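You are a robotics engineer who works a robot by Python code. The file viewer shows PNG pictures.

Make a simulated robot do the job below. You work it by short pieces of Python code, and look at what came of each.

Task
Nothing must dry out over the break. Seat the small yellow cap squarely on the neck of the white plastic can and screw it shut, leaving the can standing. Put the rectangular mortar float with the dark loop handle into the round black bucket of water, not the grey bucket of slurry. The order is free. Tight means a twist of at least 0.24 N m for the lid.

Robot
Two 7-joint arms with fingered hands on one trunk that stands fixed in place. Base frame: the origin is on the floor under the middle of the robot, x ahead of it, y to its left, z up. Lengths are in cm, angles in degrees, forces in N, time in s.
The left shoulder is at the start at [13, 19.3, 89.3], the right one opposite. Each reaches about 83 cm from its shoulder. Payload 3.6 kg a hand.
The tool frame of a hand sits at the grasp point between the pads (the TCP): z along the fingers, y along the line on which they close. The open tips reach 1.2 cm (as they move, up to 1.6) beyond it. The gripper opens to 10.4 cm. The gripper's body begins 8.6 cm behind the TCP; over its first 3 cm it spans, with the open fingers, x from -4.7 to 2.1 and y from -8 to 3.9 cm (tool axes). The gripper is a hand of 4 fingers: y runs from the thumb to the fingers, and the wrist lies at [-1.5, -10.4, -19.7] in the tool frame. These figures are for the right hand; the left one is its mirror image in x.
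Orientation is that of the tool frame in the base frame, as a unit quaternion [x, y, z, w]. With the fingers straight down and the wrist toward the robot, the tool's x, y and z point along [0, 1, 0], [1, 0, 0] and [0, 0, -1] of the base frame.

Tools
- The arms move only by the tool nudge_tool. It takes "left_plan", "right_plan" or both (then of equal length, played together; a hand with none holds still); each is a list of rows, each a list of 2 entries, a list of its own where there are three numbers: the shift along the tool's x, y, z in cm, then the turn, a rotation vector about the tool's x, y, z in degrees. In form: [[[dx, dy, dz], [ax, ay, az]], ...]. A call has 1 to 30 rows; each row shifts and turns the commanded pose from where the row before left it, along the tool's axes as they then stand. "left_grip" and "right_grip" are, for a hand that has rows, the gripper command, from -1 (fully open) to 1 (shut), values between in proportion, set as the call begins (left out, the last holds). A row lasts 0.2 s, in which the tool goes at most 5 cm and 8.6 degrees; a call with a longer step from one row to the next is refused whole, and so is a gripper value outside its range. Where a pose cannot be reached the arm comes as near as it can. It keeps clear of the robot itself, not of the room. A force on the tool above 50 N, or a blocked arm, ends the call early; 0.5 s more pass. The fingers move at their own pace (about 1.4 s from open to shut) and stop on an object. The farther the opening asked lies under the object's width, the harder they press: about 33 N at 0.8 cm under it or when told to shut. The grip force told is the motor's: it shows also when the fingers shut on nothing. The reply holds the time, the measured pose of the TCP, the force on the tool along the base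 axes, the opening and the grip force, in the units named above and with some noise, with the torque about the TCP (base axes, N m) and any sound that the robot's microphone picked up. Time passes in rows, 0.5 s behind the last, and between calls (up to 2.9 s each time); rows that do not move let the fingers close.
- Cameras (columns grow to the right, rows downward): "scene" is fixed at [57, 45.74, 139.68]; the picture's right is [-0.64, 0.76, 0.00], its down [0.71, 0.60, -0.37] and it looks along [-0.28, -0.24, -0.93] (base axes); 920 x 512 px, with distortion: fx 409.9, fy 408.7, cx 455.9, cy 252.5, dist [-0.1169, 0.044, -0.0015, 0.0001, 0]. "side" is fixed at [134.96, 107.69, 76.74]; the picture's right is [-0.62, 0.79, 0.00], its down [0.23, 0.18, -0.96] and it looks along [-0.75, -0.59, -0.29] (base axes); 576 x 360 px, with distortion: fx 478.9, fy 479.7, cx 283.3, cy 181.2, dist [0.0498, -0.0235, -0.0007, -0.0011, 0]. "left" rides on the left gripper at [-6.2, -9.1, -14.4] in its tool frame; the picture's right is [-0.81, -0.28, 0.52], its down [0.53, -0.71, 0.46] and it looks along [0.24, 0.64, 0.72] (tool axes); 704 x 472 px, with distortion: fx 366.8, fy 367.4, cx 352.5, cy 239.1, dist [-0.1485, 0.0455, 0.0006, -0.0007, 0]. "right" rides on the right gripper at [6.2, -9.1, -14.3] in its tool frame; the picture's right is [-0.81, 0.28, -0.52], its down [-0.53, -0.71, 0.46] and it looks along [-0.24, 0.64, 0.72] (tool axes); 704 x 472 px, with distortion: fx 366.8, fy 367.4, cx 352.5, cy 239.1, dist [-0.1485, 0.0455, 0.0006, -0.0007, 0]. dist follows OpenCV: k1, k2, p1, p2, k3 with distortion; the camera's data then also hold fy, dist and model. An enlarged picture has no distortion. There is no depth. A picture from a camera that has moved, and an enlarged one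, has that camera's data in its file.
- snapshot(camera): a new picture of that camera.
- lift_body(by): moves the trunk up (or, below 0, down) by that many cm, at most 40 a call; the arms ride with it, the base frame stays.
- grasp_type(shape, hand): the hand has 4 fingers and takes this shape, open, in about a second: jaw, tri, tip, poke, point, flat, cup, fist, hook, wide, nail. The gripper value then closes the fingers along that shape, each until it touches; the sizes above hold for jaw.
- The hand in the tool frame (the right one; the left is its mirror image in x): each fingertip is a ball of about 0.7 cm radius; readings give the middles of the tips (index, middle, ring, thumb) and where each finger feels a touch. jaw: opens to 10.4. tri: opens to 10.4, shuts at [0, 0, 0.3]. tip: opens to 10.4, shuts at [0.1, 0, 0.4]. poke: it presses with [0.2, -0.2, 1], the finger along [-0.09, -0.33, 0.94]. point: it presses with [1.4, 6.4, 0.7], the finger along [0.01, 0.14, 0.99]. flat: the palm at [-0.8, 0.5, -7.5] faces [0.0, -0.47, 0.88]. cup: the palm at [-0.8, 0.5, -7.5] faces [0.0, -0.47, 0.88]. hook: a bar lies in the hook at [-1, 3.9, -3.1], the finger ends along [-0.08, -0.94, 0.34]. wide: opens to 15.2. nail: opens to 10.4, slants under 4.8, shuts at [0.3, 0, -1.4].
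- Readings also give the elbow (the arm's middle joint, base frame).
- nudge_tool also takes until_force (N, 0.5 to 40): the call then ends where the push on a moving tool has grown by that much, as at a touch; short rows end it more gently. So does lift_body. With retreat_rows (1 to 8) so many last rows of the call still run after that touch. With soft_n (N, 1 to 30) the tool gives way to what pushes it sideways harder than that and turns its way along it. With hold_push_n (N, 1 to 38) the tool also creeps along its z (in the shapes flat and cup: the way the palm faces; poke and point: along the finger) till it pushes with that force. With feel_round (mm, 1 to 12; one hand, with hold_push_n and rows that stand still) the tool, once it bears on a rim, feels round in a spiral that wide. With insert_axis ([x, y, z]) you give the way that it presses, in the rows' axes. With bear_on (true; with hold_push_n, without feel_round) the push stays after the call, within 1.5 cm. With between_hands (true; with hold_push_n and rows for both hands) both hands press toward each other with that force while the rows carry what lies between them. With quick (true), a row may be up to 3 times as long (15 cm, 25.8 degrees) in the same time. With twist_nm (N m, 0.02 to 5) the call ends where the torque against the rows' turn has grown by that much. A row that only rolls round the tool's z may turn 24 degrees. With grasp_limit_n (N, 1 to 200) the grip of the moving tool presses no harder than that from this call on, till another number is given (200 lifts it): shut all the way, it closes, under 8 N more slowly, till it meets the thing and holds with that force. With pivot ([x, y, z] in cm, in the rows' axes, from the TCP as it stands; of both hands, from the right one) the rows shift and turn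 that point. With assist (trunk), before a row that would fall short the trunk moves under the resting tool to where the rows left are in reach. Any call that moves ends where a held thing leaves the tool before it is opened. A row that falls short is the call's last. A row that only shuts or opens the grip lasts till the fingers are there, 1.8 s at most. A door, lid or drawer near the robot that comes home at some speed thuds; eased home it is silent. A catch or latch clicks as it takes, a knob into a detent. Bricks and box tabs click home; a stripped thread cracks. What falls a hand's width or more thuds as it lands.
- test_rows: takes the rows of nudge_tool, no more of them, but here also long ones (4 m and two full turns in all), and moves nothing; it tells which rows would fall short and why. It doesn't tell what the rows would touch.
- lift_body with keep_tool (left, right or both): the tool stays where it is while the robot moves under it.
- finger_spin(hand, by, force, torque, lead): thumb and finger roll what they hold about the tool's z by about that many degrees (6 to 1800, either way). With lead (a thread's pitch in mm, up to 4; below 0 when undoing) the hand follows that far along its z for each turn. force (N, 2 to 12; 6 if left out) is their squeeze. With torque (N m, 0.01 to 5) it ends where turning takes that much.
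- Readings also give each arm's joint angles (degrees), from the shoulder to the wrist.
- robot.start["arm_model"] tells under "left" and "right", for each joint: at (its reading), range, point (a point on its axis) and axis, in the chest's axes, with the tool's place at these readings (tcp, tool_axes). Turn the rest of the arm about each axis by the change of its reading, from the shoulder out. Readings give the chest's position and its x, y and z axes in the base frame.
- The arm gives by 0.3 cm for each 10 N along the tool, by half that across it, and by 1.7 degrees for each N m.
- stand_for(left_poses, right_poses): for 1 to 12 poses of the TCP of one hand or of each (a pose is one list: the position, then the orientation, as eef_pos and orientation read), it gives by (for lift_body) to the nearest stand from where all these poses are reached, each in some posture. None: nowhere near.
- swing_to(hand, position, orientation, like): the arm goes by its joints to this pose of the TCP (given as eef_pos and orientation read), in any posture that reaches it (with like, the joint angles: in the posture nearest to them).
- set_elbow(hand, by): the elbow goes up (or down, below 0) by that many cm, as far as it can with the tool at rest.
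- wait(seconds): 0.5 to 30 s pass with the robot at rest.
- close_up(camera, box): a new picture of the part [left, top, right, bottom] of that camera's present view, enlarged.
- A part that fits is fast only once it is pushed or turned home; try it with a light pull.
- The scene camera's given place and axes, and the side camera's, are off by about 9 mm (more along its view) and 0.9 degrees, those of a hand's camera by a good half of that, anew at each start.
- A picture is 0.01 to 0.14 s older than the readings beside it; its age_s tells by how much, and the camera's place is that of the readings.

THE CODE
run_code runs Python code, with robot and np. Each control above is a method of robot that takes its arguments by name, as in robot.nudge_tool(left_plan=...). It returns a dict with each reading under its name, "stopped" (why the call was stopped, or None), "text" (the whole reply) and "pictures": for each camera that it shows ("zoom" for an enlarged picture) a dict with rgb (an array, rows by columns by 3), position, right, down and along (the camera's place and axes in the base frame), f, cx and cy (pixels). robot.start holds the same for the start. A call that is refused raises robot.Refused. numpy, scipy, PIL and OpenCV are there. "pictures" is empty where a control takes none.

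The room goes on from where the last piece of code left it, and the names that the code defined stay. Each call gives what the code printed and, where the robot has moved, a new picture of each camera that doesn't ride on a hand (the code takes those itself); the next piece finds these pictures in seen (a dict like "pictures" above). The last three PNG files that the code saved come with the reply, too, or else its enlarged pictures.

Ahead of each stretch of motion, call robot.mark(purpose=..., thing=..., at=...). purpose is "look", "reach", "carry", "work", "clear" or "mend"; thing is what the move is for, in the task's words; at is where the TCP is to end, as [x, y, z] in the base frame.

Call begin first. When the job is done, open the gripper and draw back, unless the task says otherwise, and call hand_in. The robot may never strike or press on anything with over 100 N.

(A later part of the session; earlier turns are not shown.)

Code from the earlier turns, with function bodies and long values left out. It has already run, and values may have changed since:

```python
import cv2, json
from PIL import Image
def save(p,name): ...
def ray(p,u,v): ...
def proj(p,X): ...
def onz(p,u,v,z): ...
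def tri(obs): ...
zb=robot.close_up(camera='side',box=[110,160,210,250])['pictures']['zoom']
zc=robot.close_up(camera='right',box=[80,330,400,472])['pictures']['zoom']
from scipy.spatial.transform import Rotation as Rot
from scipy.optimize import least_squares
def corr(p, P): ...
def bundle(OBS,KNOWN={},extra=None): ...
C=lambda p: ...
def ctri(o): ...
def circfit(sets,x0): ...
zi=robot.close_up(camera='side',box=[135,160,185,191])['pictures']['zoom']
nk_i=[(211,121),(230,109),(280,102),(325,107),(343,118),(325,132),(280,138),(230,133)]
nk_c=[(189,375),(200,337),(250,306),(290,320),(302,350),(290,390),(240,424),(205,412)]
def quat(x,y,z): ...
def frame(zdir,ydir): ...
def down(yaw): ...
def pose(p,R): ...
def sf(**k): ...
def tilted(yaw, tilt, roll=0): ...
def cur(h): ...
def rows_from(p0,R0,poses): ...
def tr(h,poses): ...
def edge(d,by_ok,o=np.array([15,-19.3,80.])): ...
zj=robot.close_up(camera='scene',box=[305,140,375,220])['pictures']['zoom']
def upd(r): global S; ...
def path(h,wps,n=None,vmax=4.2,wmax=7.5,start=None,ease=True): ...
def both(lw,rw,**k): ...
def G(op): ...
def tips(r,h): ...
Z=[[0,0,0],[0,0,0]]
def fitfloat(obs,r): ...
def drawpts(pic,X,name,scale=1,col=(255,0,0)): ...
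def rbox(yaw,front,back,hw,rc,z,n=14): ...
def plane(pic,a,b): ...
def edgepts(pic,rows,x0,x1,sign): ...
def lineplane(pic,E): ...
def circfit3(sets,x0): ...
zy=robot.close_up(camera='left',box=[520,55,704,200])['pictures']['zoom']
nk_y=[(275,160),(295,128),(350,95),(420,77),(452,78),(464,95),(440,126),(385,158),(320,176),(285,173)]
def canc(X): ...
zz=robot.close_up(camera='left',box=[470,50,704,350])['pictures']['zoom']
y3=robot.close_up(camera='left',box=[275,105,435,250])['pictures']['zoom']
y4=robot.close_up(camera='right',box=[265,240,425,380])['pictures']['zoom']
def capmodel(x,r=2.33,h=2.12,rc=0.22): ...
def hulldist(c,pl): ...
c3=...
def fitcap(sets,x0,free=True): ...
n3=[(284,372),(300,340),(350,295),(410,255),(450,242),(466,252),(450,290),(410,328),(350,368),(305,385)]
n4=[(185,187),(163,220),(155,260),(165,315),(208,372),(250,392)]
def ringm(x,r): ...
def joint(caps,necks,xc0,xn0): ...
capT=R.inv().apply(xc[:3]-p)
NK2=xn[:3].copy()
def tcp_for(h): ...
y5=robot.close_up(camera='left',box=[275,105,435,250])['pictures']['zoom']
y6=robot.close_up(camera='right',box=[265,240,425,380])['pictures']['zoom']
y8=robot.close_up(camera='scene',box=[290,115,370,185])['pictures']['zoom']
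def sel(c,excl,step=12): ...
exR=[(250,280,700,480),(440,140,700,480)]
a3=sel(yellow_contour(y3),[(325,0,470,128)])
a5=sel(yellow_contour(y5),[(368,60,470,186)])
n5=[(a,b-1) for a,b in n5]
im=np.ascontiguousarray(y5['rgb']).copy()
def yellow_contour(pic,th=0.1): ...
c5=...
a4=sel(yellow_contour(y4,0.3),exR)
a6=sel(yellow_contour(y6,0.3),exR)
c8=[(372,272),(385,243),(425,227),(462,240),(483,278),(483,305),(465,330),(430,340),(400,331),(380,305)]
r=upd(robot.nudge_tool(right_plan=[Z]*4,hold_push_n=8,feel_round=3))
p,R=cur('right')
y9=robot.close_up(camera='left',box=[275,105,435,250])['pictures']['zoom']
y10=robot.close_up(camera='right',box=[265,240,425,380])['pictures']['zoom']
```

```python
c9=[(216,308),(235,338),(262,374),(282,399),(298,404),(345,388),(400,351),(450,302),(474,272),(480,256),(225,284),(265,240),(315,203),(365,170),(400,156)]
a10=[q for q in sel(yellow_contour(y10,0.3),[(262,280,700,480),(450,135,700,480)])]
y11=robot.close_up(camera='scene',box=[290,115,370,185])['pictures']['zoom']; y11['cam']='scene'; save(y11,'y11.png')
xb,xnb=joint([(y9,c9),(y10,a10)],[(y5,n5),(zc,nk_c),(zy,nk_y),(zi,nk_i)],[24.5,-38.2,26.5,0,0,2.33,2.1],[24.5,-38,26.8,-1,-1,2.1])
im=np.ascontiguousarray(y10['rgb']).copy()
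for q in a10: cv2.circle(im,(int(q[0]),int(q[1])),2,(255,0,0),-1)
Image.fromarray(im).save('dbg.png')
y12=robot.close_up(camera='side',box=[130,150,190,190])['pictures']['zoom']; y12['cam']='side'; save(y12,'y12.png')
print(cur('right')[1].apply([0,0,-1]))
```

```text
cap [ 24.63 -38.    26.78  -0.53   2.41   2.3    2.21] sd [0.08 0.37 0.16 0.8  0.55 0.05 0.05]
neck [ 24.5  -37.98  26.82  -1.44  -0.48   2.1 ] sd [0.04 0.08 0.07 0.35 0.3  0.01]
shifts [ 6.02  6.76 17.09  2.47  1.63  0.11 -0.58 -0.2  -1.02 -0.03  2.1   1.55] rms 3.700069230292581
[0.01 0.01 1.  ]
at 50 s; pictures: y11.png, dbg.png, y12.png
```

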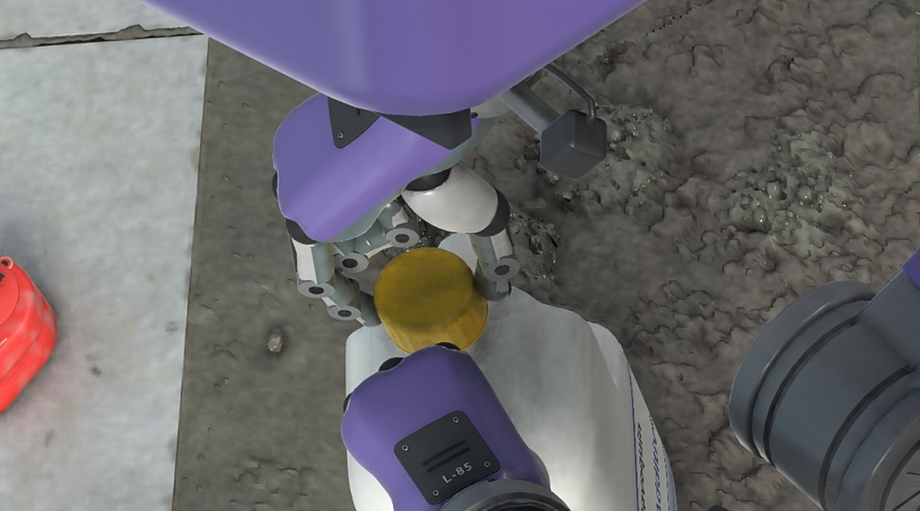

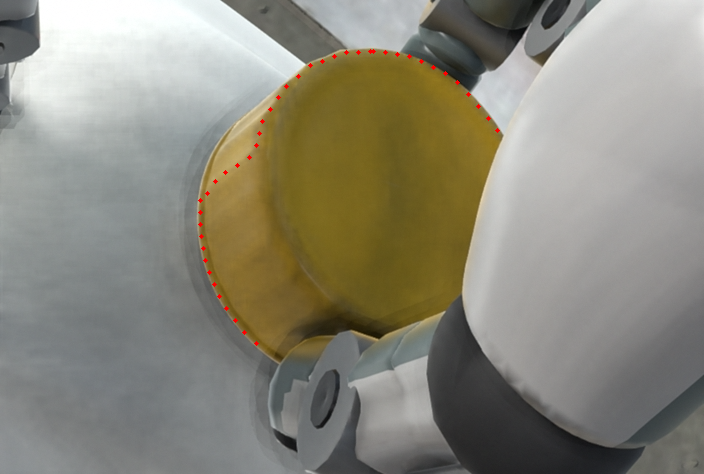

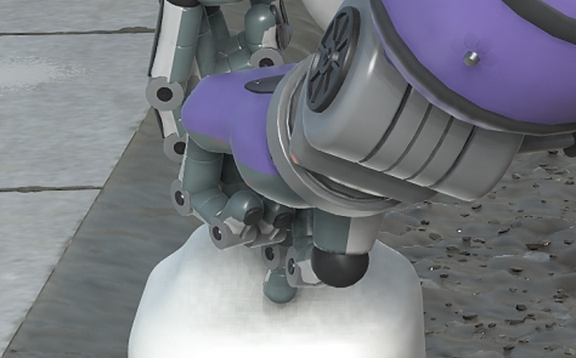

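```python
c10=[(303,65),(345,49),(400,52),(455,83),(500,131),(268,96),(233,124),(208,162),(198,215),(208,280),(240,332),(272,358)]
c11=[(374,294),(388,264),(425,247),(462,260),(485,300),(486,322),(470,346),(402,350),(383,326)]
xb,xnb=joint([(y9,c9),(y10,c10),(y11,c11)],[(y5,n5),(zc,nk_c),(zy,nk_y),(zi,nk_i)],[24.5,-38.2,26.5,0,0,2.33,2.1],[24.5,-38,26.8,-1,-1,2.1])
```

```text
cap [ 24.67 -38.25  26.63  -0.38   0.95   2.36   2.18] sd [0.06 0.1  0.1  0.82 0.39 0.02 0.05]
neck [ 24.5  -37.98  26.82  -1.44  -0.48   2.1 ] sd [0.04 0.08 0.07 0.35 0.3  0.01]
shifts [ 4.79  1.27  3.94 -2.63 -0.42  0.56  1.61  0.08 -0.6  -0.21 -1.02 -0.04  2.12  1.53] rms 0.7200282186989679
at 50 s; pictures: none, as the robot has not moved
```

```python
robot.mark(purpose='work',thing='small yellow cap (screw it shut)',at=[24.7,-38.2,27.8])
r=upd(robot.finger_spin(hand='right',by=450,force=10,torque=0.33,lead=3));print(r['text'])
y13=robot.close_up(camera='left',box=[275,105,435,250])['pictures']['zoom']; y13['cam']='left'; save(y13,'y13.png')
R7=robot.snapshot(camera='right')['pictures']['right']; R7['cam']='right'; save(R7,'r7.png')
y14=robot.close_up(camera='scene',box=[290,115,370,185])['pictures']['zoom']; y14['cam']='scene'; save(y14,'y14.png')
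```

```text
t: 132.4
left_eef_pos: [28.39, -33.37, 22.36]
left_orientation: [0.961, -0.128, -0.032, 0.242]
left_contact_force: [0.4, 0.1, -0.4]
left_still pressing with: 14
left_torque: [0.0, 0.0, 0.0]
left_opening: 0.0
left_finger_force: 0.0
left_shape: poke
left_fingertips: [[-0.25, -0.05, 0.31], [0.96, -0.25, -4.75], [2.48, -0.71, -5.53], [-0.65, -0.25, -4.05]]
left_joint angles: [87.8, -23.2, -131.9, 41.8, 27.3, 20.0, 30.6]
left_elbow: [32.7, 4.84, 54.88]
right_eef_pos: [24.62, -38.11, 27.51]
right_orientation: [0.8, 0.6, -0.007, -0.001]
right_contact_force: [-0.4, 0.7, 0.2]
right_torque: [0.02, -0.03, 0.02]
right_opening: 6.51
right_finger_force: 0.0
right_shape: tip
right_fingertips: [[0.03, 3.8, 0.4], [-0.89, -0.31, -4.68], [-2.49, -0.65, -5.42], [0.06, -3.89, 0.23]]
right_joint angles: [-23.1, 31.3, 17.5, 120.8, 1.7, -22.7, 45.3]
right_elbow: [-7.58, -35.91, 66.05]
trunk travel left (down, up): [-0.2, 53.4]
chest position: [14.82, -0.05, 78.82]
chest axes: [[0.6751, 0.0, -0.7377], [0.0, 1.0, 0.0], [0.7377, 0.0, 0.6751]]
fingers rolled: 447.0
strokes: 16
stopped: it turns too hard, or the strokes slip, at about 0.01 N m
at 132 s; pictures: scene, side, y13.png, r7.png, y14.png
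```

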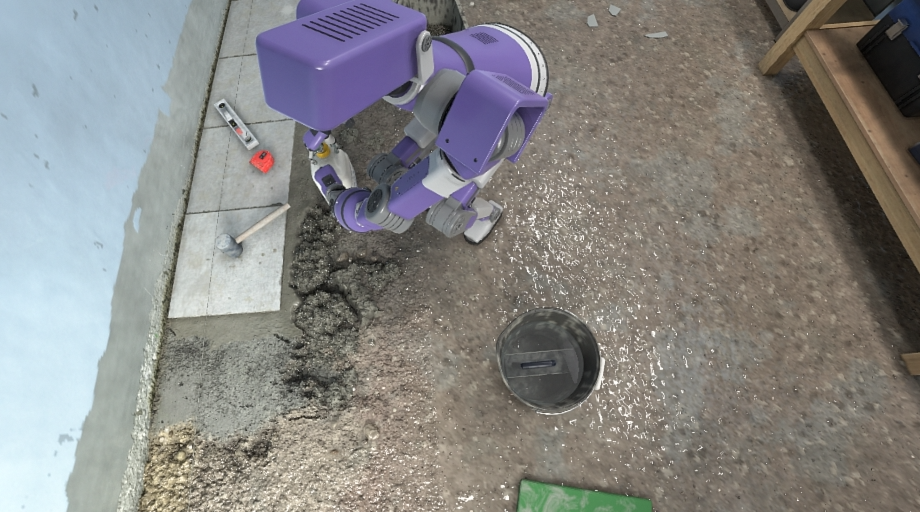

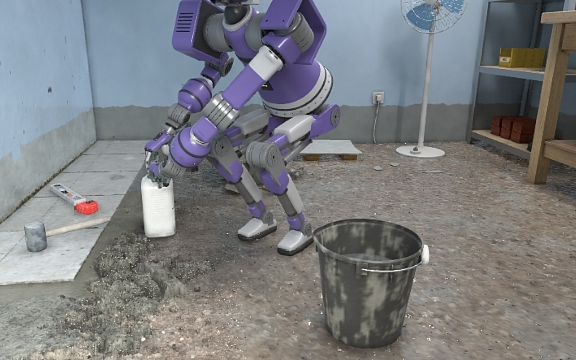

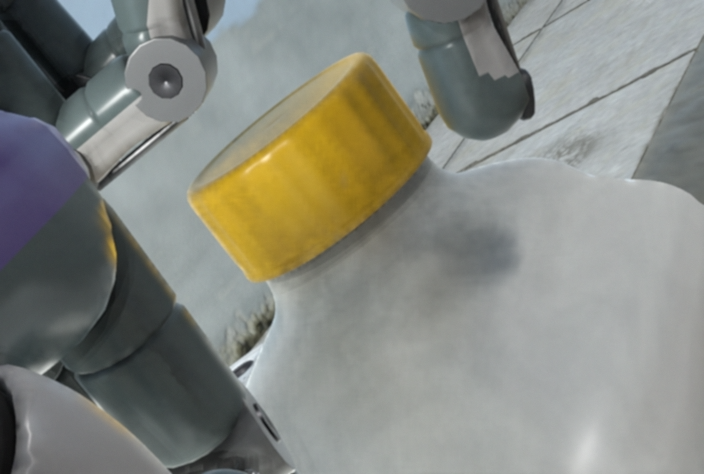

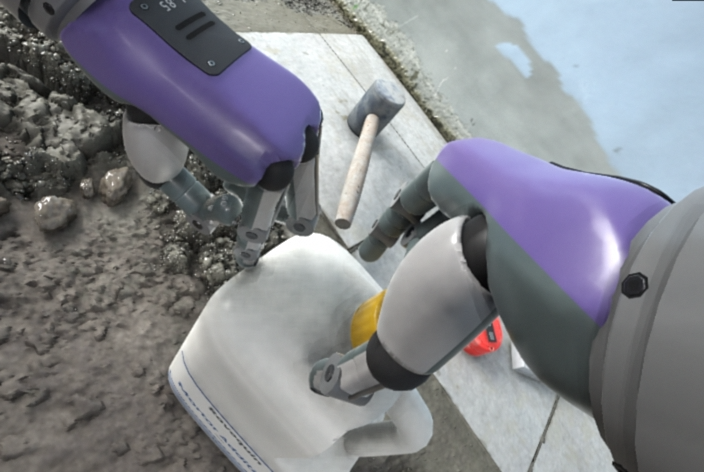

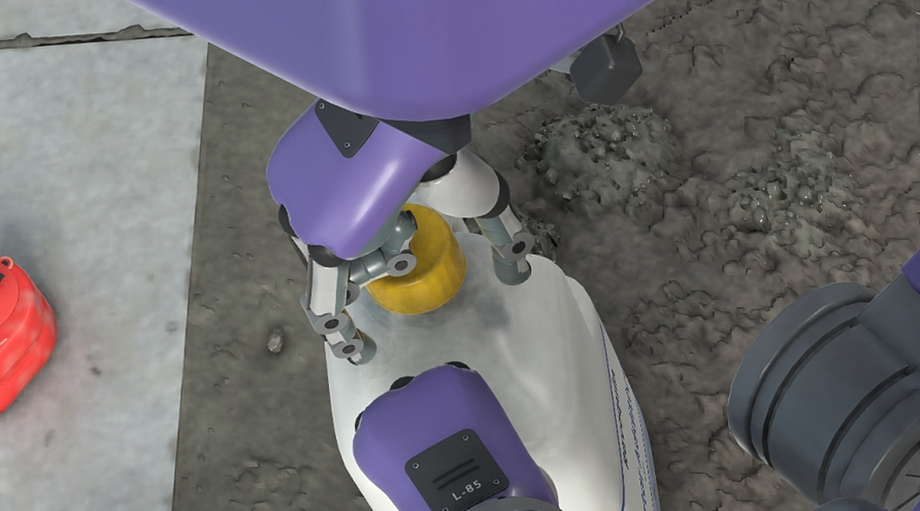

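```python
L12=robot.snapshot(camera='left')['pictures']['left']; L12['cam']='left'; save(L12,'l12.png')
y15=robot.close_up(camera='side',box=[110,160,210,250])['pictures']['zoom']; y15['cam']='side'; save(y15,'y15.png')
y16=robot.close_up(camera='right',box=[150,220,460,472])['pictures']['zoom']; y16['cam']='right'; save(y16,'y16.png')
c13=[(188,197),(205,222),(230,256),(248,279),(260,282),(300,264),(350,230),(400,185),(426,157),(431,143),(405,105),(372,62),(357,53),(320,73),(270,110),(220,155),(195,182)]
c14=[(414,204),(440,215),(460,245),(467,270),(455,297),(420,314),(388,309),(368,290)]
xb,xnb=joint([(y13,c13),(y14,c14)],[(y5,n5),(zc,nk_c),(zy,nk_y),(zi,nk_i)],[23.5,-40,26.0,0,0,2.36,2.17],[24.5,-38,26.8,-1,-1,2.1])
```

```text
cap [ 23.52 -41.01  26.34   0.11   1.47   2.35   2.2 ] sd [0.08 0.15 0.13 0.77 0.38 0.02 0.04]
neck [ 24.5  -37.98  26.82  -1.44  -0.48   2.1 ] sd [0.04 0.08 0.07 0.35 0.3  0.01]
shifts [-0.63 -1.43  0.27  0.55  1.6   0.08 -0.61 -0.22 -1.02 -0.04  2.12  1.52] rms 0.6381052066628561
at 132 s; pictures: l12.png, y15.png, y16.png
```

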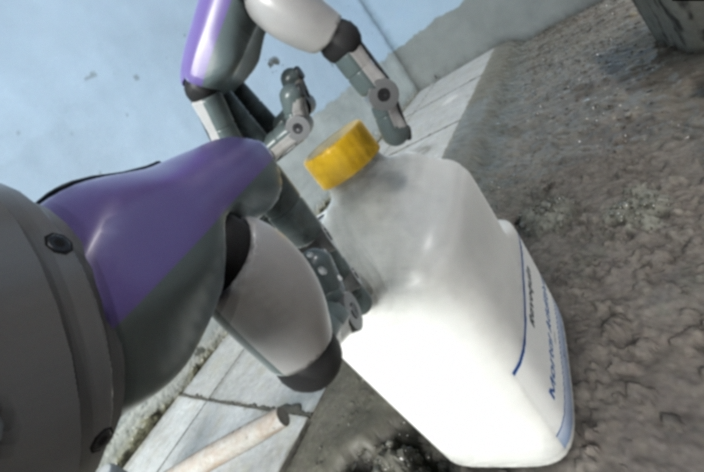

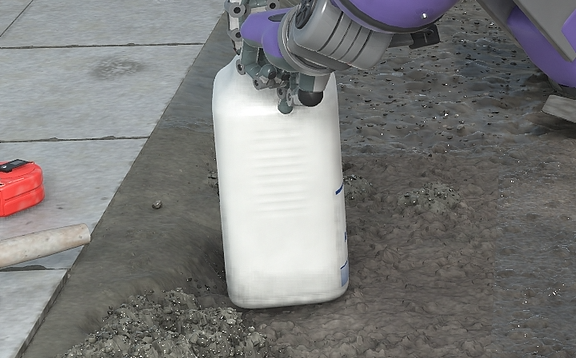

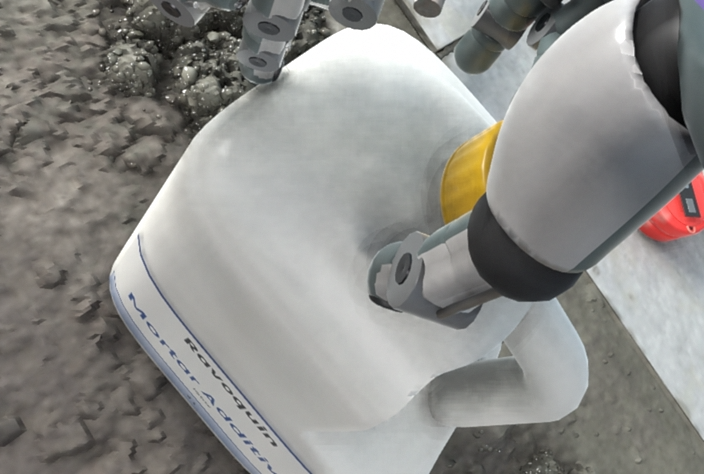

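```python
CB=xb[:3].copy(); Rt=Rot.from_rotvec(np.radians([0.1,1.2,0])); nax=Rt.apply([0,0,1])
capT=np.array([0.0,-0.15,1.5])
def Ry(yaw): return Rt*down(yaw)
def Tc(yaw): return CB-Ry(yaw).apply(capT)
LW=[([31,-29.5,25.5],tilted(-102,27)),([37,-22,31],tilted(-92,24))]
for y0 in [40,70,100]:
    pl=rows_from(*cur('left'),LW+[LW[-1]]*5)
    ys=list(np.linspace(y0,-150,6))[1:]
    pr=rows_from(*cur('right'),[(Tc(-16),Ry(-16)),(Tc(y0),Ry(y0))]+[(Tc(y),Ry(y)) for y in ys])
    print(y0,np.round(ys),robot.test_rows(left_plan=pl,right_plan=pr)['text'].split('\n')[0:2])
```

```text
40 [   2.  -36.  -74. -112. -150.] ['every row is in reach', 'left fingertips at the last pose, as now bent (base frame): [[36.9, -22.0, 30.8], [38.1, -19.9, 35.2], [39.7, -19.3, 35.8], [36.5, -20.1, 34.7]]']
70 [  26.  -18.  -62. -106. -150.] ['every row is in reach', 'left fingertips at the last pose, as now bent (base frame): [[36.9, -22.0, 30.8], [38.1, -19.9, 35.2], [39.7, -19.3, 35.8], [36.5, -20.1, 34.7]]']
100 [  50.    0.  -50. -100. -150.] ['every row is in reach', 'left fingertips at the last pose, as now bent (base frame): [[36.9, -22.0, 30.8], [38.1, -19.9, 35.2], [39.7, -19.3, 35.8], [36.5, -20.1, 34.7]]']
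at 132 s; pictures: scene, side
```

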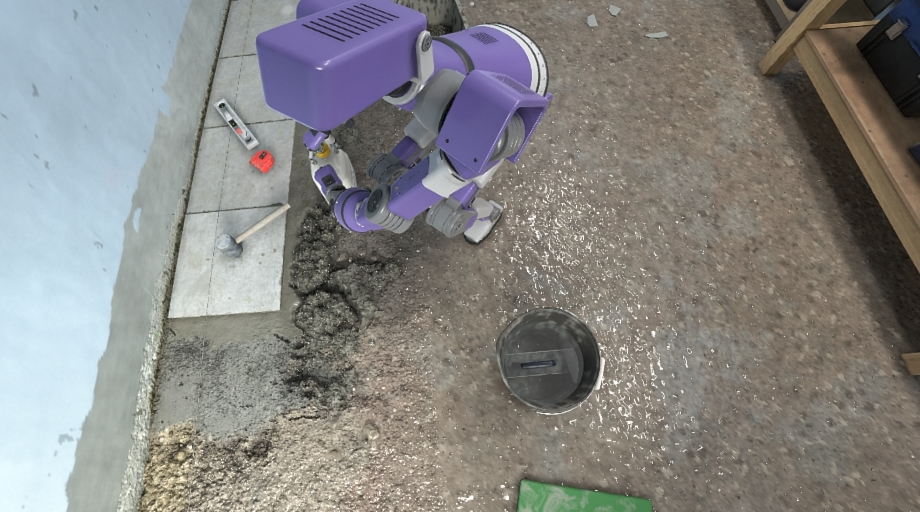

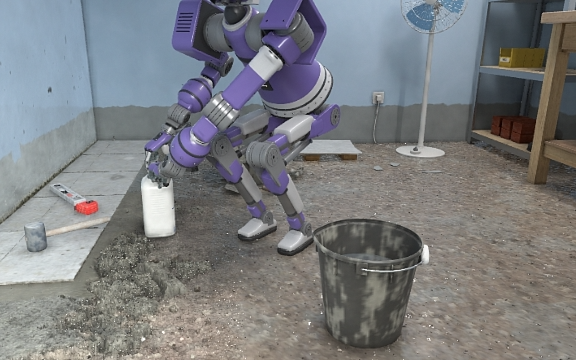

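```python
robot.mark(purpose='mend',thing='small yellow cap (pinch it anew after the can slid)',at=[float(a) for a in Tc(-16)])
lp,rp=both(LW,[(Tc(-16),Ry(-16))],vmax=3.0)
r=upd(robot.nudge_tool(left_plan=lp,right_plan=rp,right_grip=G(7.0)));print(len(lp),r['text'])
y17=robot.close_up(camera='right',box=[265,240,425,380])['pictures']['zoom']; y17['cam']='right'; save(y17,'y17.png')
L13=robot.snapshot(camera='left')['pictures']['left']; L13['cam']='left'; save(L13,'l13.png')
y18=robot.close_up(camera='side',box=[110,150,210,250])['pictures']['zoom']; y18['cam']='side'; save(y18,'y18.png')
print(proj(C(L13),CB))
```

```text
8 t: 134.4
left_eef_pos: [37.18, -22.01, 31.0]
left_orientation: [0.978, -0.017, -0.004, 0.208]
left_contact_force: [0.8, 0.4, 0.0]
left_torque: [0.02, 0.02, 0.01]
left_opening: 0.0
left_finger_force: 0.1
left_shape: poke
left_fingertips: [[-0.34, 0.12, 0.27], [0.96, -0.25, -4.75], [2.48, -0.71, -5.53], [-0.65, -0.25, -4.05]]
left_joint angles: [99.6, 8.9, -111.7, 89.9, 16.4, -7.9, 34.8]
left_elbow: [40.35, 21.19, 57.49]
right_eef_pos: [23.72, -41.2, 27.82]
right_orientation: [0.8, 0.6, -0.007, -0.007]
right_contact_force: [0.1, 0.8, 0.1]
right_torque: [-0.01, 0.0, -0.01]
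right_opening: 7.26
right_finger_force: 0.0
right_shape: tip
right_fingertips: [[0.06, 4.18, 0.36], [-0.89, -0.31, -4.68], [-2.49, -0.65, -5.42], [0.06, -4.24, 0.22]]
right_joint angles: [-26.3, 35.4, 20.6, 117.2, 5.6, -18.0, 46.7]
right_elbow: [-6.8, -38.29, 68.18]
left joints allow a turn about the tool's z of: [70.0, -40.0]
right joints allow a turn about the tool's z of: [60.0, -290.0]
trunk travel left (down, up): [-0.2, 53.4]
chest position: [14.82, -0.05, 79.06]
chest axes: [[0.6744, -0.0001, -0.7384], [0.0, 1.0, -0.0001], [0.7384, 0.0001, 0.6744]]
[[481.57 139.84]]
at 134 s; pictures: scene, side, y17.png, l13.png, y18.png
```

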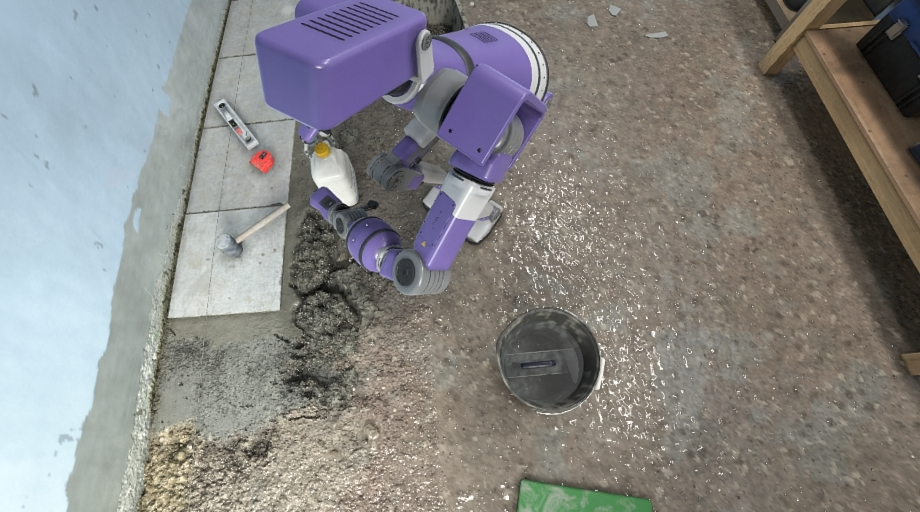

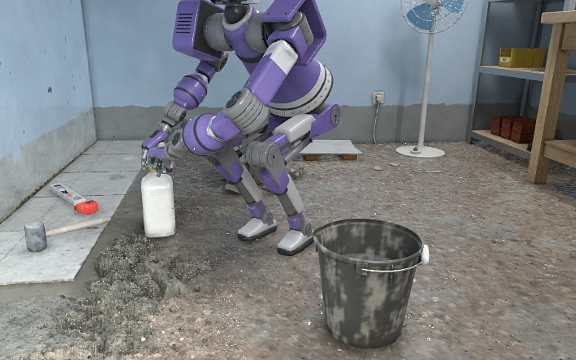

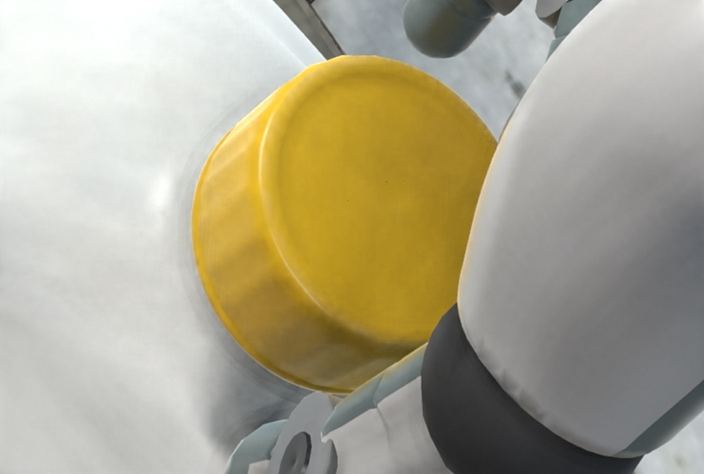

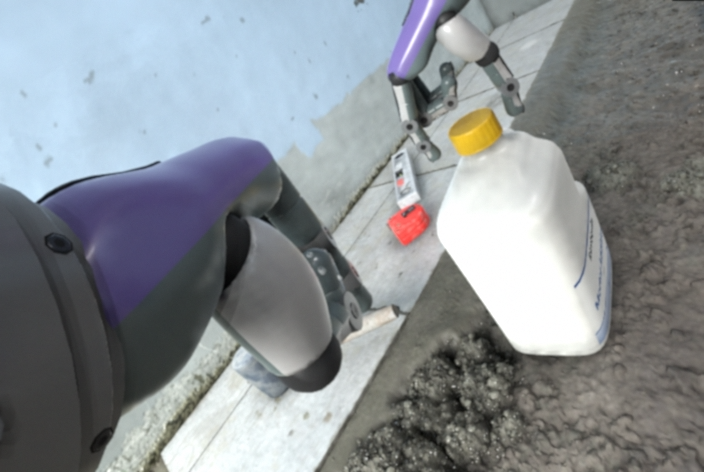

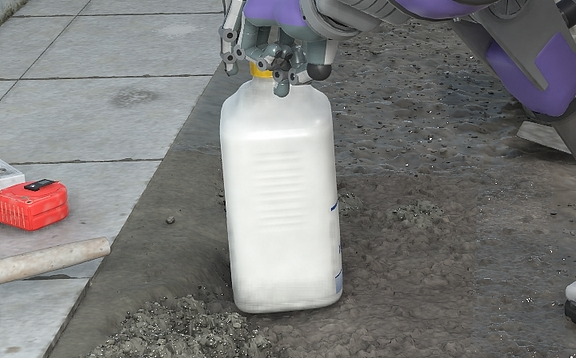

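```python
for n in [6,8,10,12,14,16]:
    print(n*10,robot.test_rows(right_plan=[[[0,0,0],[0,0,10]]]*n)['text'].split('\n')[0][:300])
y19=robot.close_up(camera='left',box=[400,90,640,370])['pictures']['zoom']; y19['cam']='left'; save(y19,'y19.png')
y20=robot.close_up(camera='scene',box=[290,125,380,215])['pictures']['zoom']; y20['cam']='scene'; save(y20,'y20.png')
y21=robot.close_up(camera='left',box=[435,95,535,175])['pictures']['zoom']; y21['cam']='left'; save(y21,'y21.png')
```

```text
60 every row is in reach
80 every row is in reach
100 every row is in reach
120 every row is in reach
140 every row is in reach
160 right hand would fall short: row 16 (row 16: joint 6, 7 at its end (1 is at the shoulder); short by 0.2 cm and 11.0 degrees; another posture of the arm reaches the last pose; with assist the robot looks for a place from which the rows are in reach)
at 134 s; pictures: scene, side, y19.png, y20.png, y21.png
```

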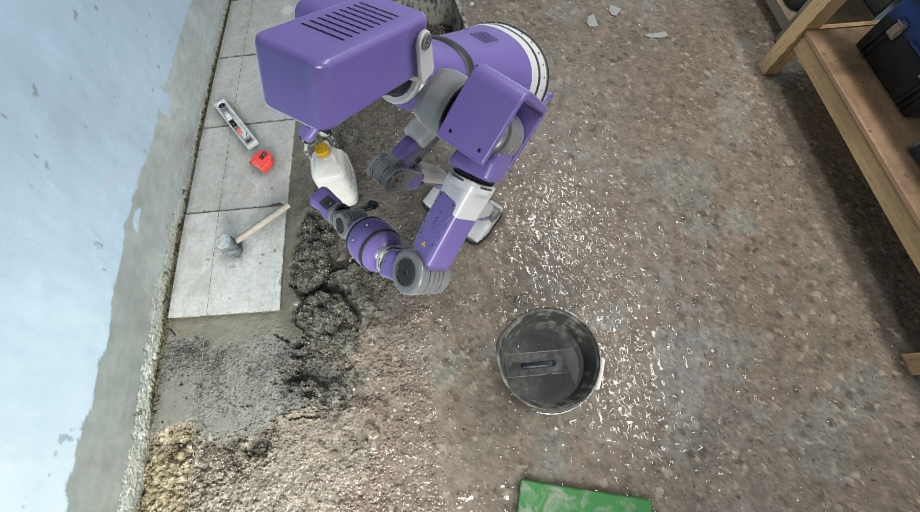

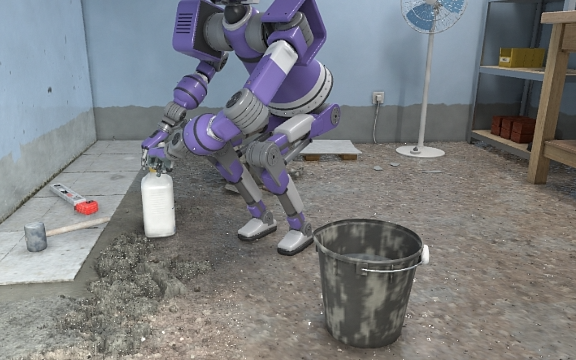

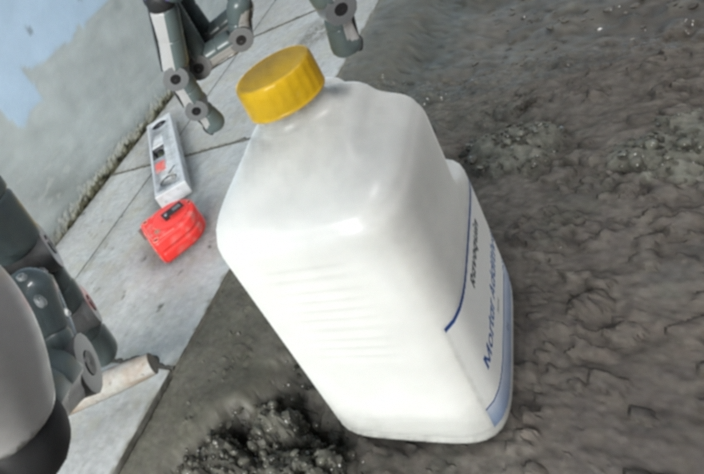

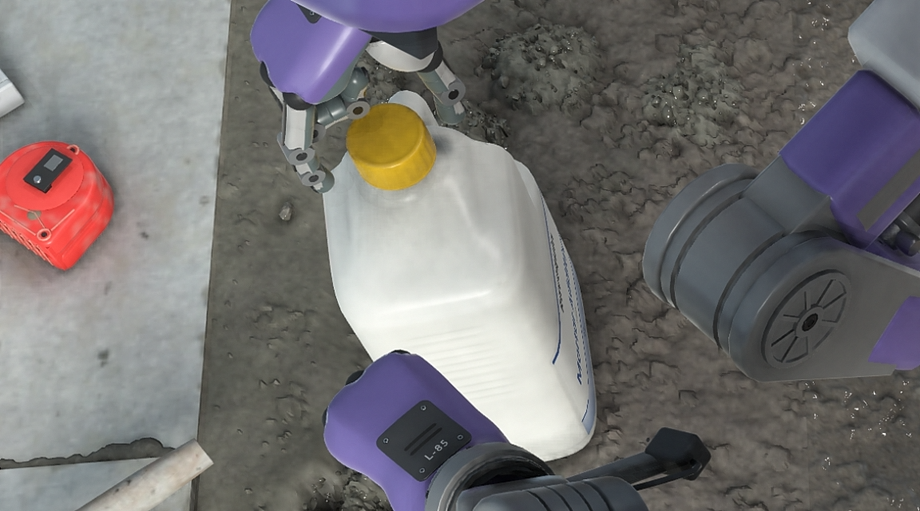

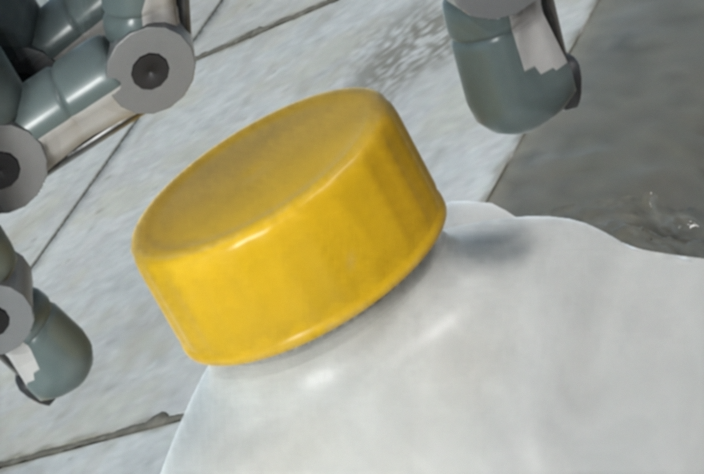

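```python
def brief(r,h='right'):
    print('\n'.join(l for l in r['text'].split('\n') if l.startswith(h) or 'stopped' in l or 'sound' in l or 'heard' in l or l.startswith('t:') or l.startswith('the ')))
robot.mark(purpose='mend',thing='small yellow cap (pinch it anew)',at=[23.7,-41.2,27.8])
r=upd(robot.nudge_tool(right_plan=[Z],right_grip=1,grasp_limit_n=26));brief(r)
ok=r['right_finger_force']>10 and 3.3<r['right_opening']<4.8
print('ok',ok)
if ok:
    robot.mark(purpose='work',thing='small yellow cap (screw it shut)',at=[23.7,-41.2,27.6])
    r=upd(robot.nudge_tool(right_plan=[Z,Z]+[[[0,0,0],[0,0,5]]]*6,hold_push_n=15,twist_nm=0.38,pivot=[0,-0.15,0]));brief(r)
y22=robot.close_up(camera='left',box=[400,90,640,370])['pictures']['zoom']; y22['cam']='left'; save(y22,'y22.png')
y23=robot.close_up(camera='left',box=[435,95,535,175])['pictures']['zoom']; y23['cam']='left'; save(y23,'y23.png')
y24=robot.close_up(camera='right',box=[265,240,425,380])['pictures']['zoom']; y24['cam']='right'; save(y24,'y24.png')
```

```text
t: 136.5
right_eef_pos: [23.74, -41.2, 27.81]
right_orientation: [0.801, 0.599, -0.005, -0.006]
right_contact_force: [0.0, -0.6, 0.2]
right_mean force: [0.19, -0.16, -0.01]
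right_torque: [-0.03, -0.07, -0.07]
right_opening: 3.68
right_finger_force: 26.1
right_shape: tip
right_fingertips: [[0.27, 2.5, 0.43], [-0.85, -0.3, -5.17], [-2.58, -0.71, -5.92], [-0.03, -2.96, 0.33]]
right_touch: [[0.27, 2.14, 0.48], -, -, [0.04, -2.51, 0.34]]
right_joint angles: [-26.1, 35.2, 20.6, 117.2, 5.5, -18.0, 46.6]
right_elbow: [-7.05, -38.08, 67.96]
right joints allow a turn about the tool's z of: [60.0, -290.0]
ok True
t: 138.9
right_eef_pos: [23.96, -41.25, 27.7]
right_orientation: [0.874, 0.486, -0.007, -0.004]
right_contact_force: [-2.3, -0.6, 3.4]
right_torque: [0.03, 0.08, 0.17]
right_opening: 3.47
right_finger_force: 25.8
right_shape: tip
right_fingertips: [[-0.07, 2.41, 0.38], [-0.9, -0.19, -5.8], [-2.45, -0.39, -6.67], [0.13, -3.14, 0.35]]
right_touch: [[-0.08, 1.99, 0.46], -, -, [0.18, -2.58, 0.26]]
right_joint angles: [-19.8, 23.9, 22.0, 120.6, 3.0, -30.0, 49.3]
right_elbow: [-8.65, -32.99, 64.1]
right joints allow a turn about the tool's z of: [40.0, -310.0]
stopped in row 6 (right hand): the torque grew by the amount asked; the commanded pose is now the measured one
at 139 s; pictures: scene, side, y22.png, y23.png, y24.png
```

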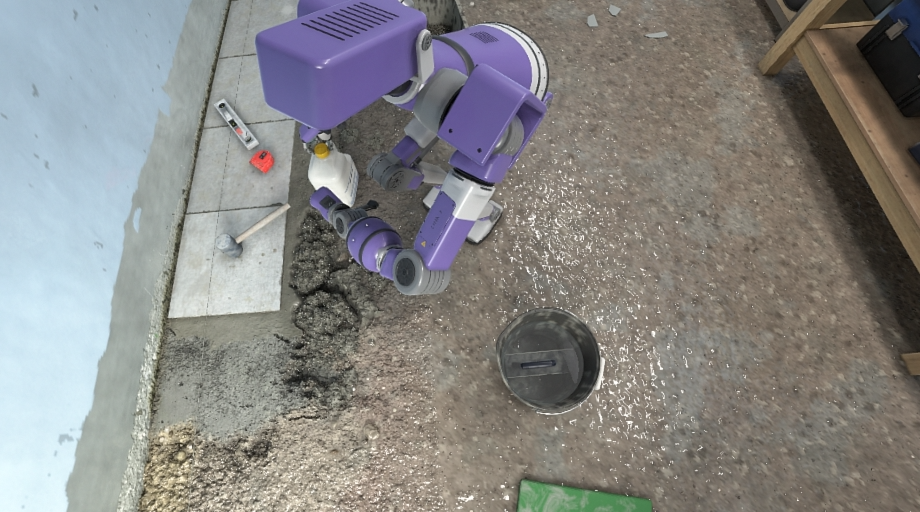

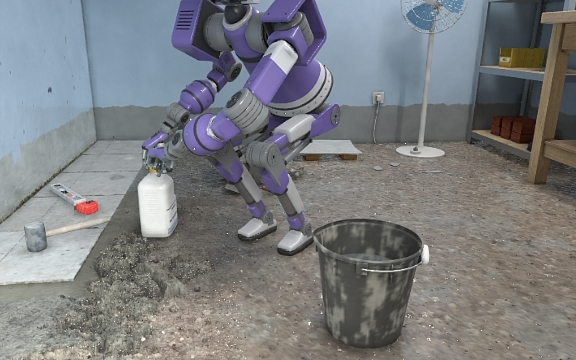

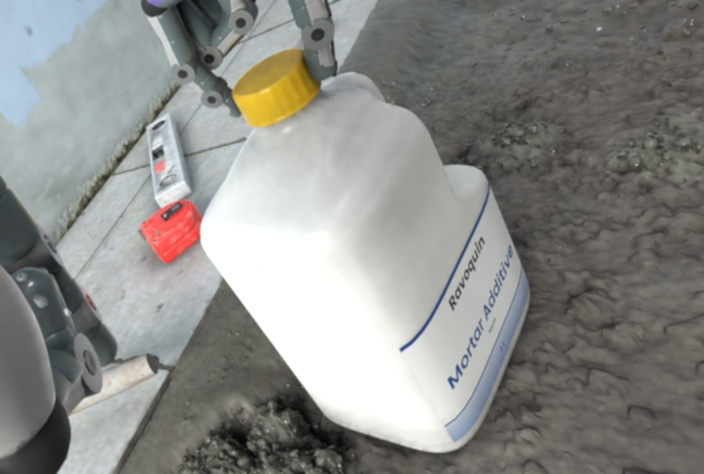

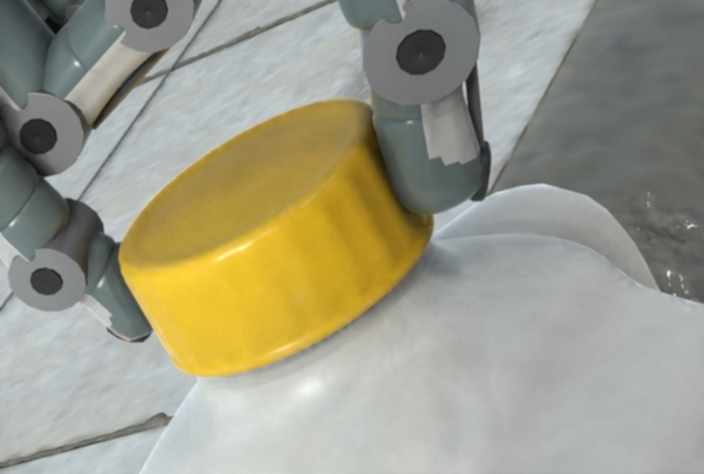

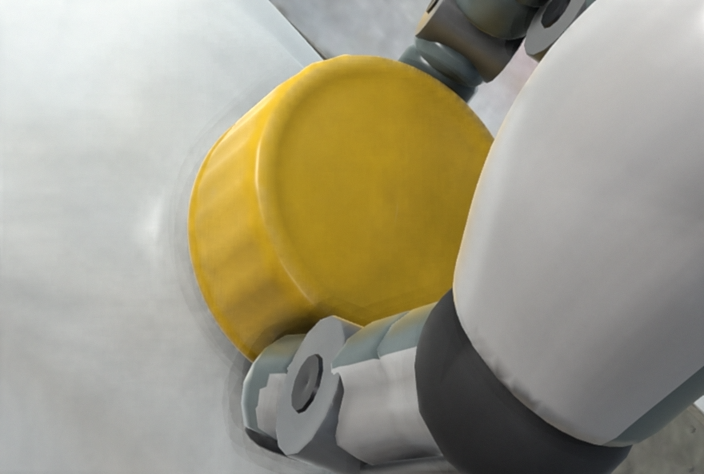

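```python
def zoom(cam,box,name=None):
    z=robot.close_up(camera=cam,box=box)['pictures']['zoom']; z['cam']=cam
    if name: save(z,name)
    return z
w1=zoom('scene',[300,130,380,215],'w1.png')
w2=zoom('side',[120,165,200,245],'w2.png')
c23=[(120,256),(135,295),(155,337),(174,366),(195,376),(240,374),(300,351),(360,315),(410,270),(433,236),(128,232),(165,185),(220,142),(280,112),(335,100),(365,103)]
c24=[(305,68),(345,55),(400,59),(450,90),(490,135),(268,97),(228,131),(200,170),(188,222),(198,280),(225,332),(246,357)]
xb2,_=joint([(y23,c23),(y24,c24)],[(y5,n5),(zc,nk_c),(zy,nk_y),(zi,nk_i)],[23.8,-41.2,26.2,0,0,2.36,2.17],[24.5,-38,26.8,-1,-1,2.1])
def crop(pic,box,s=4):
    return cv2.resize(np.asarray(pic['rgb'])[box[1]:box[3],box[0]:box[2]],None,fx=s,fy=s,interpolation=cv2.INTER_CUBIC)
Image.fromarray(np.vstack([np.hstack([crop(zz,(604,330,684,460),3),crop(zb,(300,190,380,320),3),crop(zj,(520,335,600,465),3),crop(y22,(390,325,470,455),3)])])).save('dbg.png')
```

```text
cap [ 23.86 -41.03  26.39  -1.78   0.87   2.37   2.16] sd [0.07 0.13 0.11 0.86 0.48 0.02 0.06]
neck [ 24.5  -37.98  26.82  -1.44  -0.48   2.1 ] sd [0.04 0.08 0.07 0.35 0.3  0.01]
shifts [-1.74  3.19  0.11  1.11  1.6   0.08 -0.61 -0.22 -1.02 -0.04  2.12  1.52] rms 0.8305760598036619
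at 139 s; pictures: w1.png, w2.png, dbg.png
```

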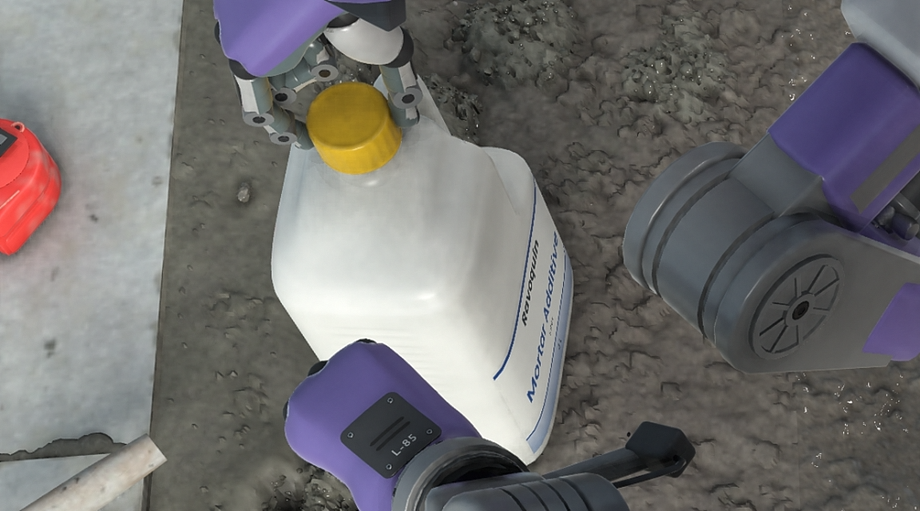

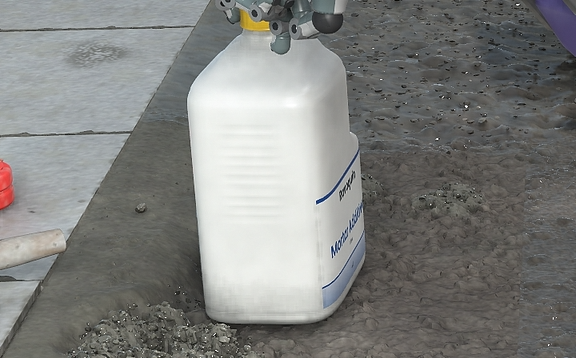

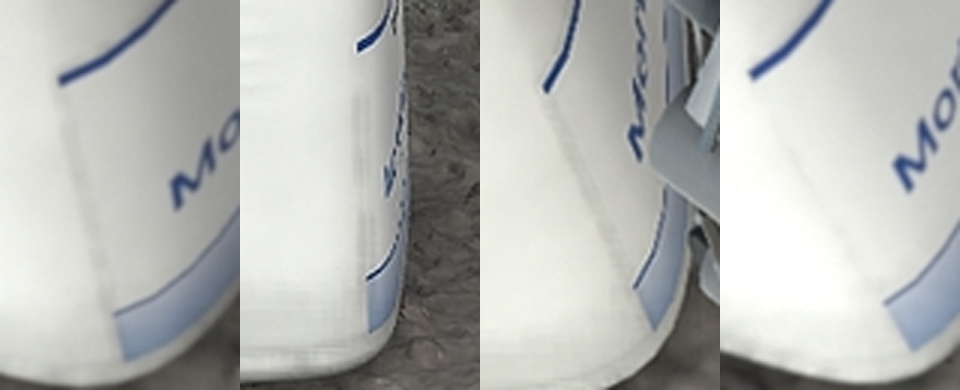

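```python
t0,e=ctri([(zz,623.7,356.3),(zb,339,205.7),(zj,541.3,365.3)]);b0,e2_=ctri([(zz,642,435),(zb,342,282.7),(zj,571.3,430.7)]);print(t0,e,b0,e2_)
t1,e=ctri([(y22,400.3,350),(w2,316,204),(w1,495,378)]);b1,e2_=ctri([(y22,444.7,426.3),(w2,322,288),(w1,528,441)]);print(t1,e,b1,e2_)
N0=np.array([24.5,-37.98,26.82]); a0=Rot.from_rotvec(np.radians([-1.44,-0.48,0])).apply([0,0,1])
def f(x):
    R=Rot.from_rotvec(np.radians(x[:3])); T=lambda X:R.apply(X-N0)+x[3:6]
    return np.concatenate([T(t0)-t1,T(b0)-b1,T(N0+x[6]*a0)-xb2[:3]])
s=least_squares(f,[0,0,-15,24,-41,26.8,-0.5]);print('can rot',s.x[:3],'neck now',s.x[3:6],'cap edge under rim',s.x[6],s.fun)
an=Rot.from_rotvec(np.radians(s.x[:3])).apply(a0); ac=Rot.from_rotvec(np.radians([xb2[3],xb2[4],0])).apply([0,0,1])
print('can axis',an*100,'cap axis',ac*100,'angle',np.degrees(np.arccos(an@ac)))
print('at seating, cap edge under rim', 26.63-26.82)
```

```text
[ 25.94 -29.38  12.41] [0.07, 0.04, 0.03] [ 26.02 -29.54   4.48] [0.03, 0.01, 0.04]
[ 26.4  -32.74  12.25] [0.15, 0.06, 0.1] [ 26.37 -32.66   4.51] [0.1, 0.03, 0.12]
can rot [ 0.57  0.97 -9.24] neck now [ 23.85 -41.06  26.7 ] cap edge under rim -0.3144876325346864 [ 0.03  0.1   0.1  -0.02 -0.06 -0.1  -0.01 -0.03  0.  ]
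can axis [ 1.19  1.49 99.98] cap axis [ 1.51  3.11 99.94] angle 0.9446566824711324
at seating, cap edge under rim -0.19000000000000128
at 139 s; pictures: none, as the robot has not moved
```

```python
robot.mark(purpose='work',thing='small yellow cap (tighten it)',at=[23.9,-41.2,27.6])
r=upd(robot.nudge_tool(right_plan=[Z]*4+[[[0,0,0],[0,0,1.5]]]*6+[Z],right_grip=1,grasp_limit_n=32,hold_push_n=25,twist_nm=0.33,pivot=[0,-0.25,0]));brief(r)
y25=zoom('left',[400,90,640,370],'y25.png')
y26=zoom('left',[435,95,535,175],'y26.png')
y27=zoom('right',[265,240,425,380],'y27.png')
```

```text
t: 141.3
right_eef_pos: [24.18, -41.12, 27.41]
right_orientation: [0.909, 0.417, -0.002, -0.002]
right_contact_force: [-2.5, 4.4, 25.7]
right_torque: [0.11, 0.19, 0.12]
right_opening: 3.56
right_finger_force: 32.1
right_shape: tip
right_fingertips: [[0.05, 2.45, 0.42], [-0.9, -0.19, -5.8], [-2.45, -0.39, -6.67], [-0.4, -2.99, 0.13]]
right_touch: [[0.05, 2.09, 0.32], -, -, [-0.3, -2.63, 0.18]]
right_joint angles: [-15.4, 17.2, 22.8, 121.6, 0.2, -36.1, 51.2]
right_elbow: [-8.69, -29.42, 61.82]
right joints allow a turn about the tool's z of: [30.0, -300.0]
at 141 s; pictures: scene, side, y25.png, y26.png, y27.png
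```

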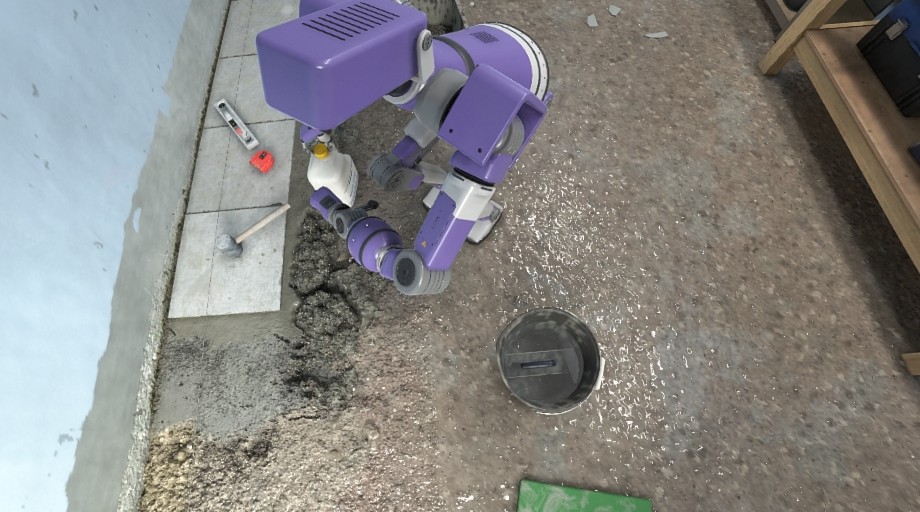

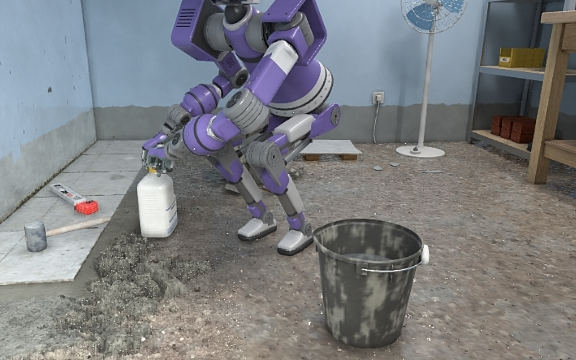

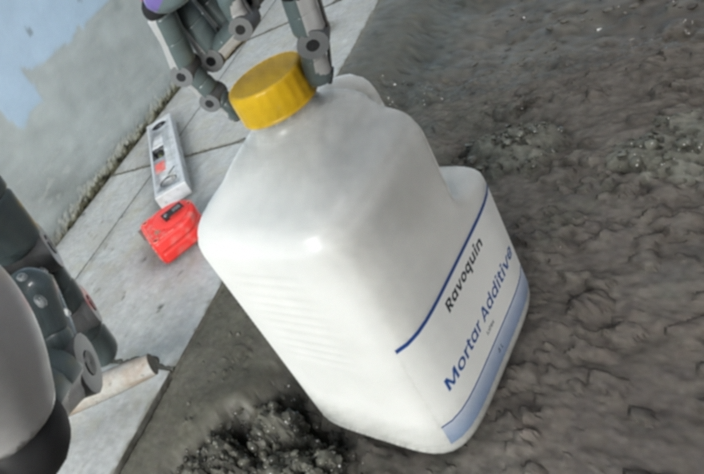

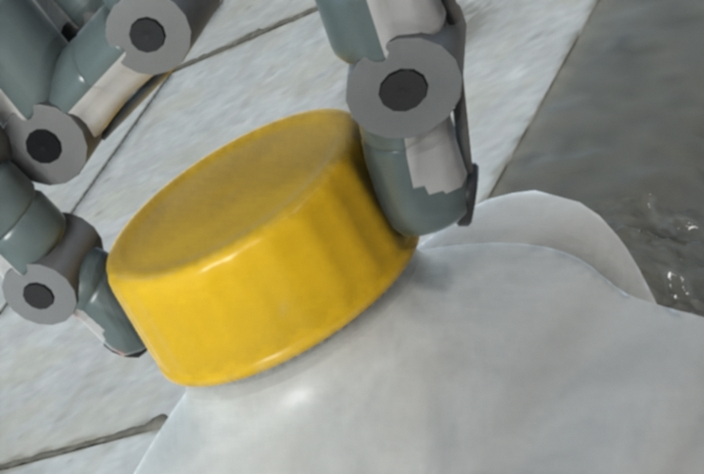

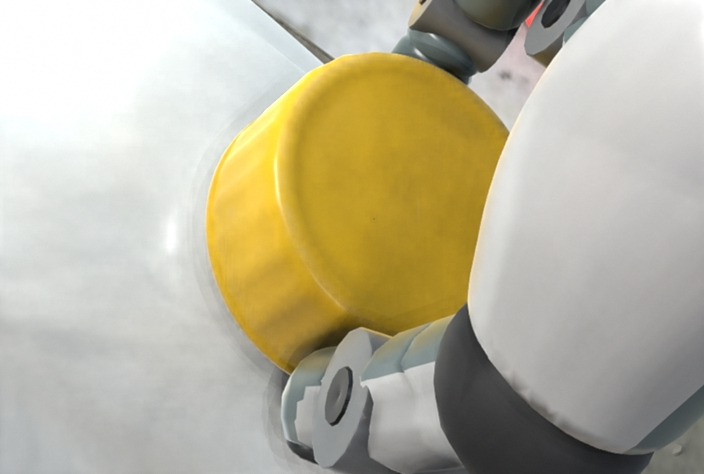

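```python
r=upd(robot.wait(seconds=0.5));brief(r)
w3=zoom('scene',[300,130,380,215],'w3.png')
w4=zoom('side',[120,165,200,245],'w4.png')
y28=zoom('left',[400,90,640,370],'y28.png')
```

```text
t: 141.9
right_eef_pos: [24.17, -41.11, 27.41]
right_orientation: [0.909, 0.417, -0.002, -0.002]
right_contact_force: [-1.9, 4.1, 24.2]
right_mean force: [-2.11, 4.05, 24.48]
right_torque: [0.12, 0.2, 0.12]
right_opening: 3.56
right_finger_force: 31.6
right_shape: tip
right_fingertips: [[0.05, 2.45, 0.42], [-0.9, -0.19, -5.8], [-2.45, -0.39, -6.67], [-0.4, -2.99, 0.13]]
right_touch: [[0.09, 2.1, 0.38], -, -, [-0.28, -2.6, 0.2]]
right_joint angles: [-15.4, 17.2, 22.8, 121.6, 0.2, -36.2, 51.2]
right_elbow: [-9.03, -29.48, 61.89]
at 142 s; pictures: scene, side, w3.png, w4.png, y28.png
```

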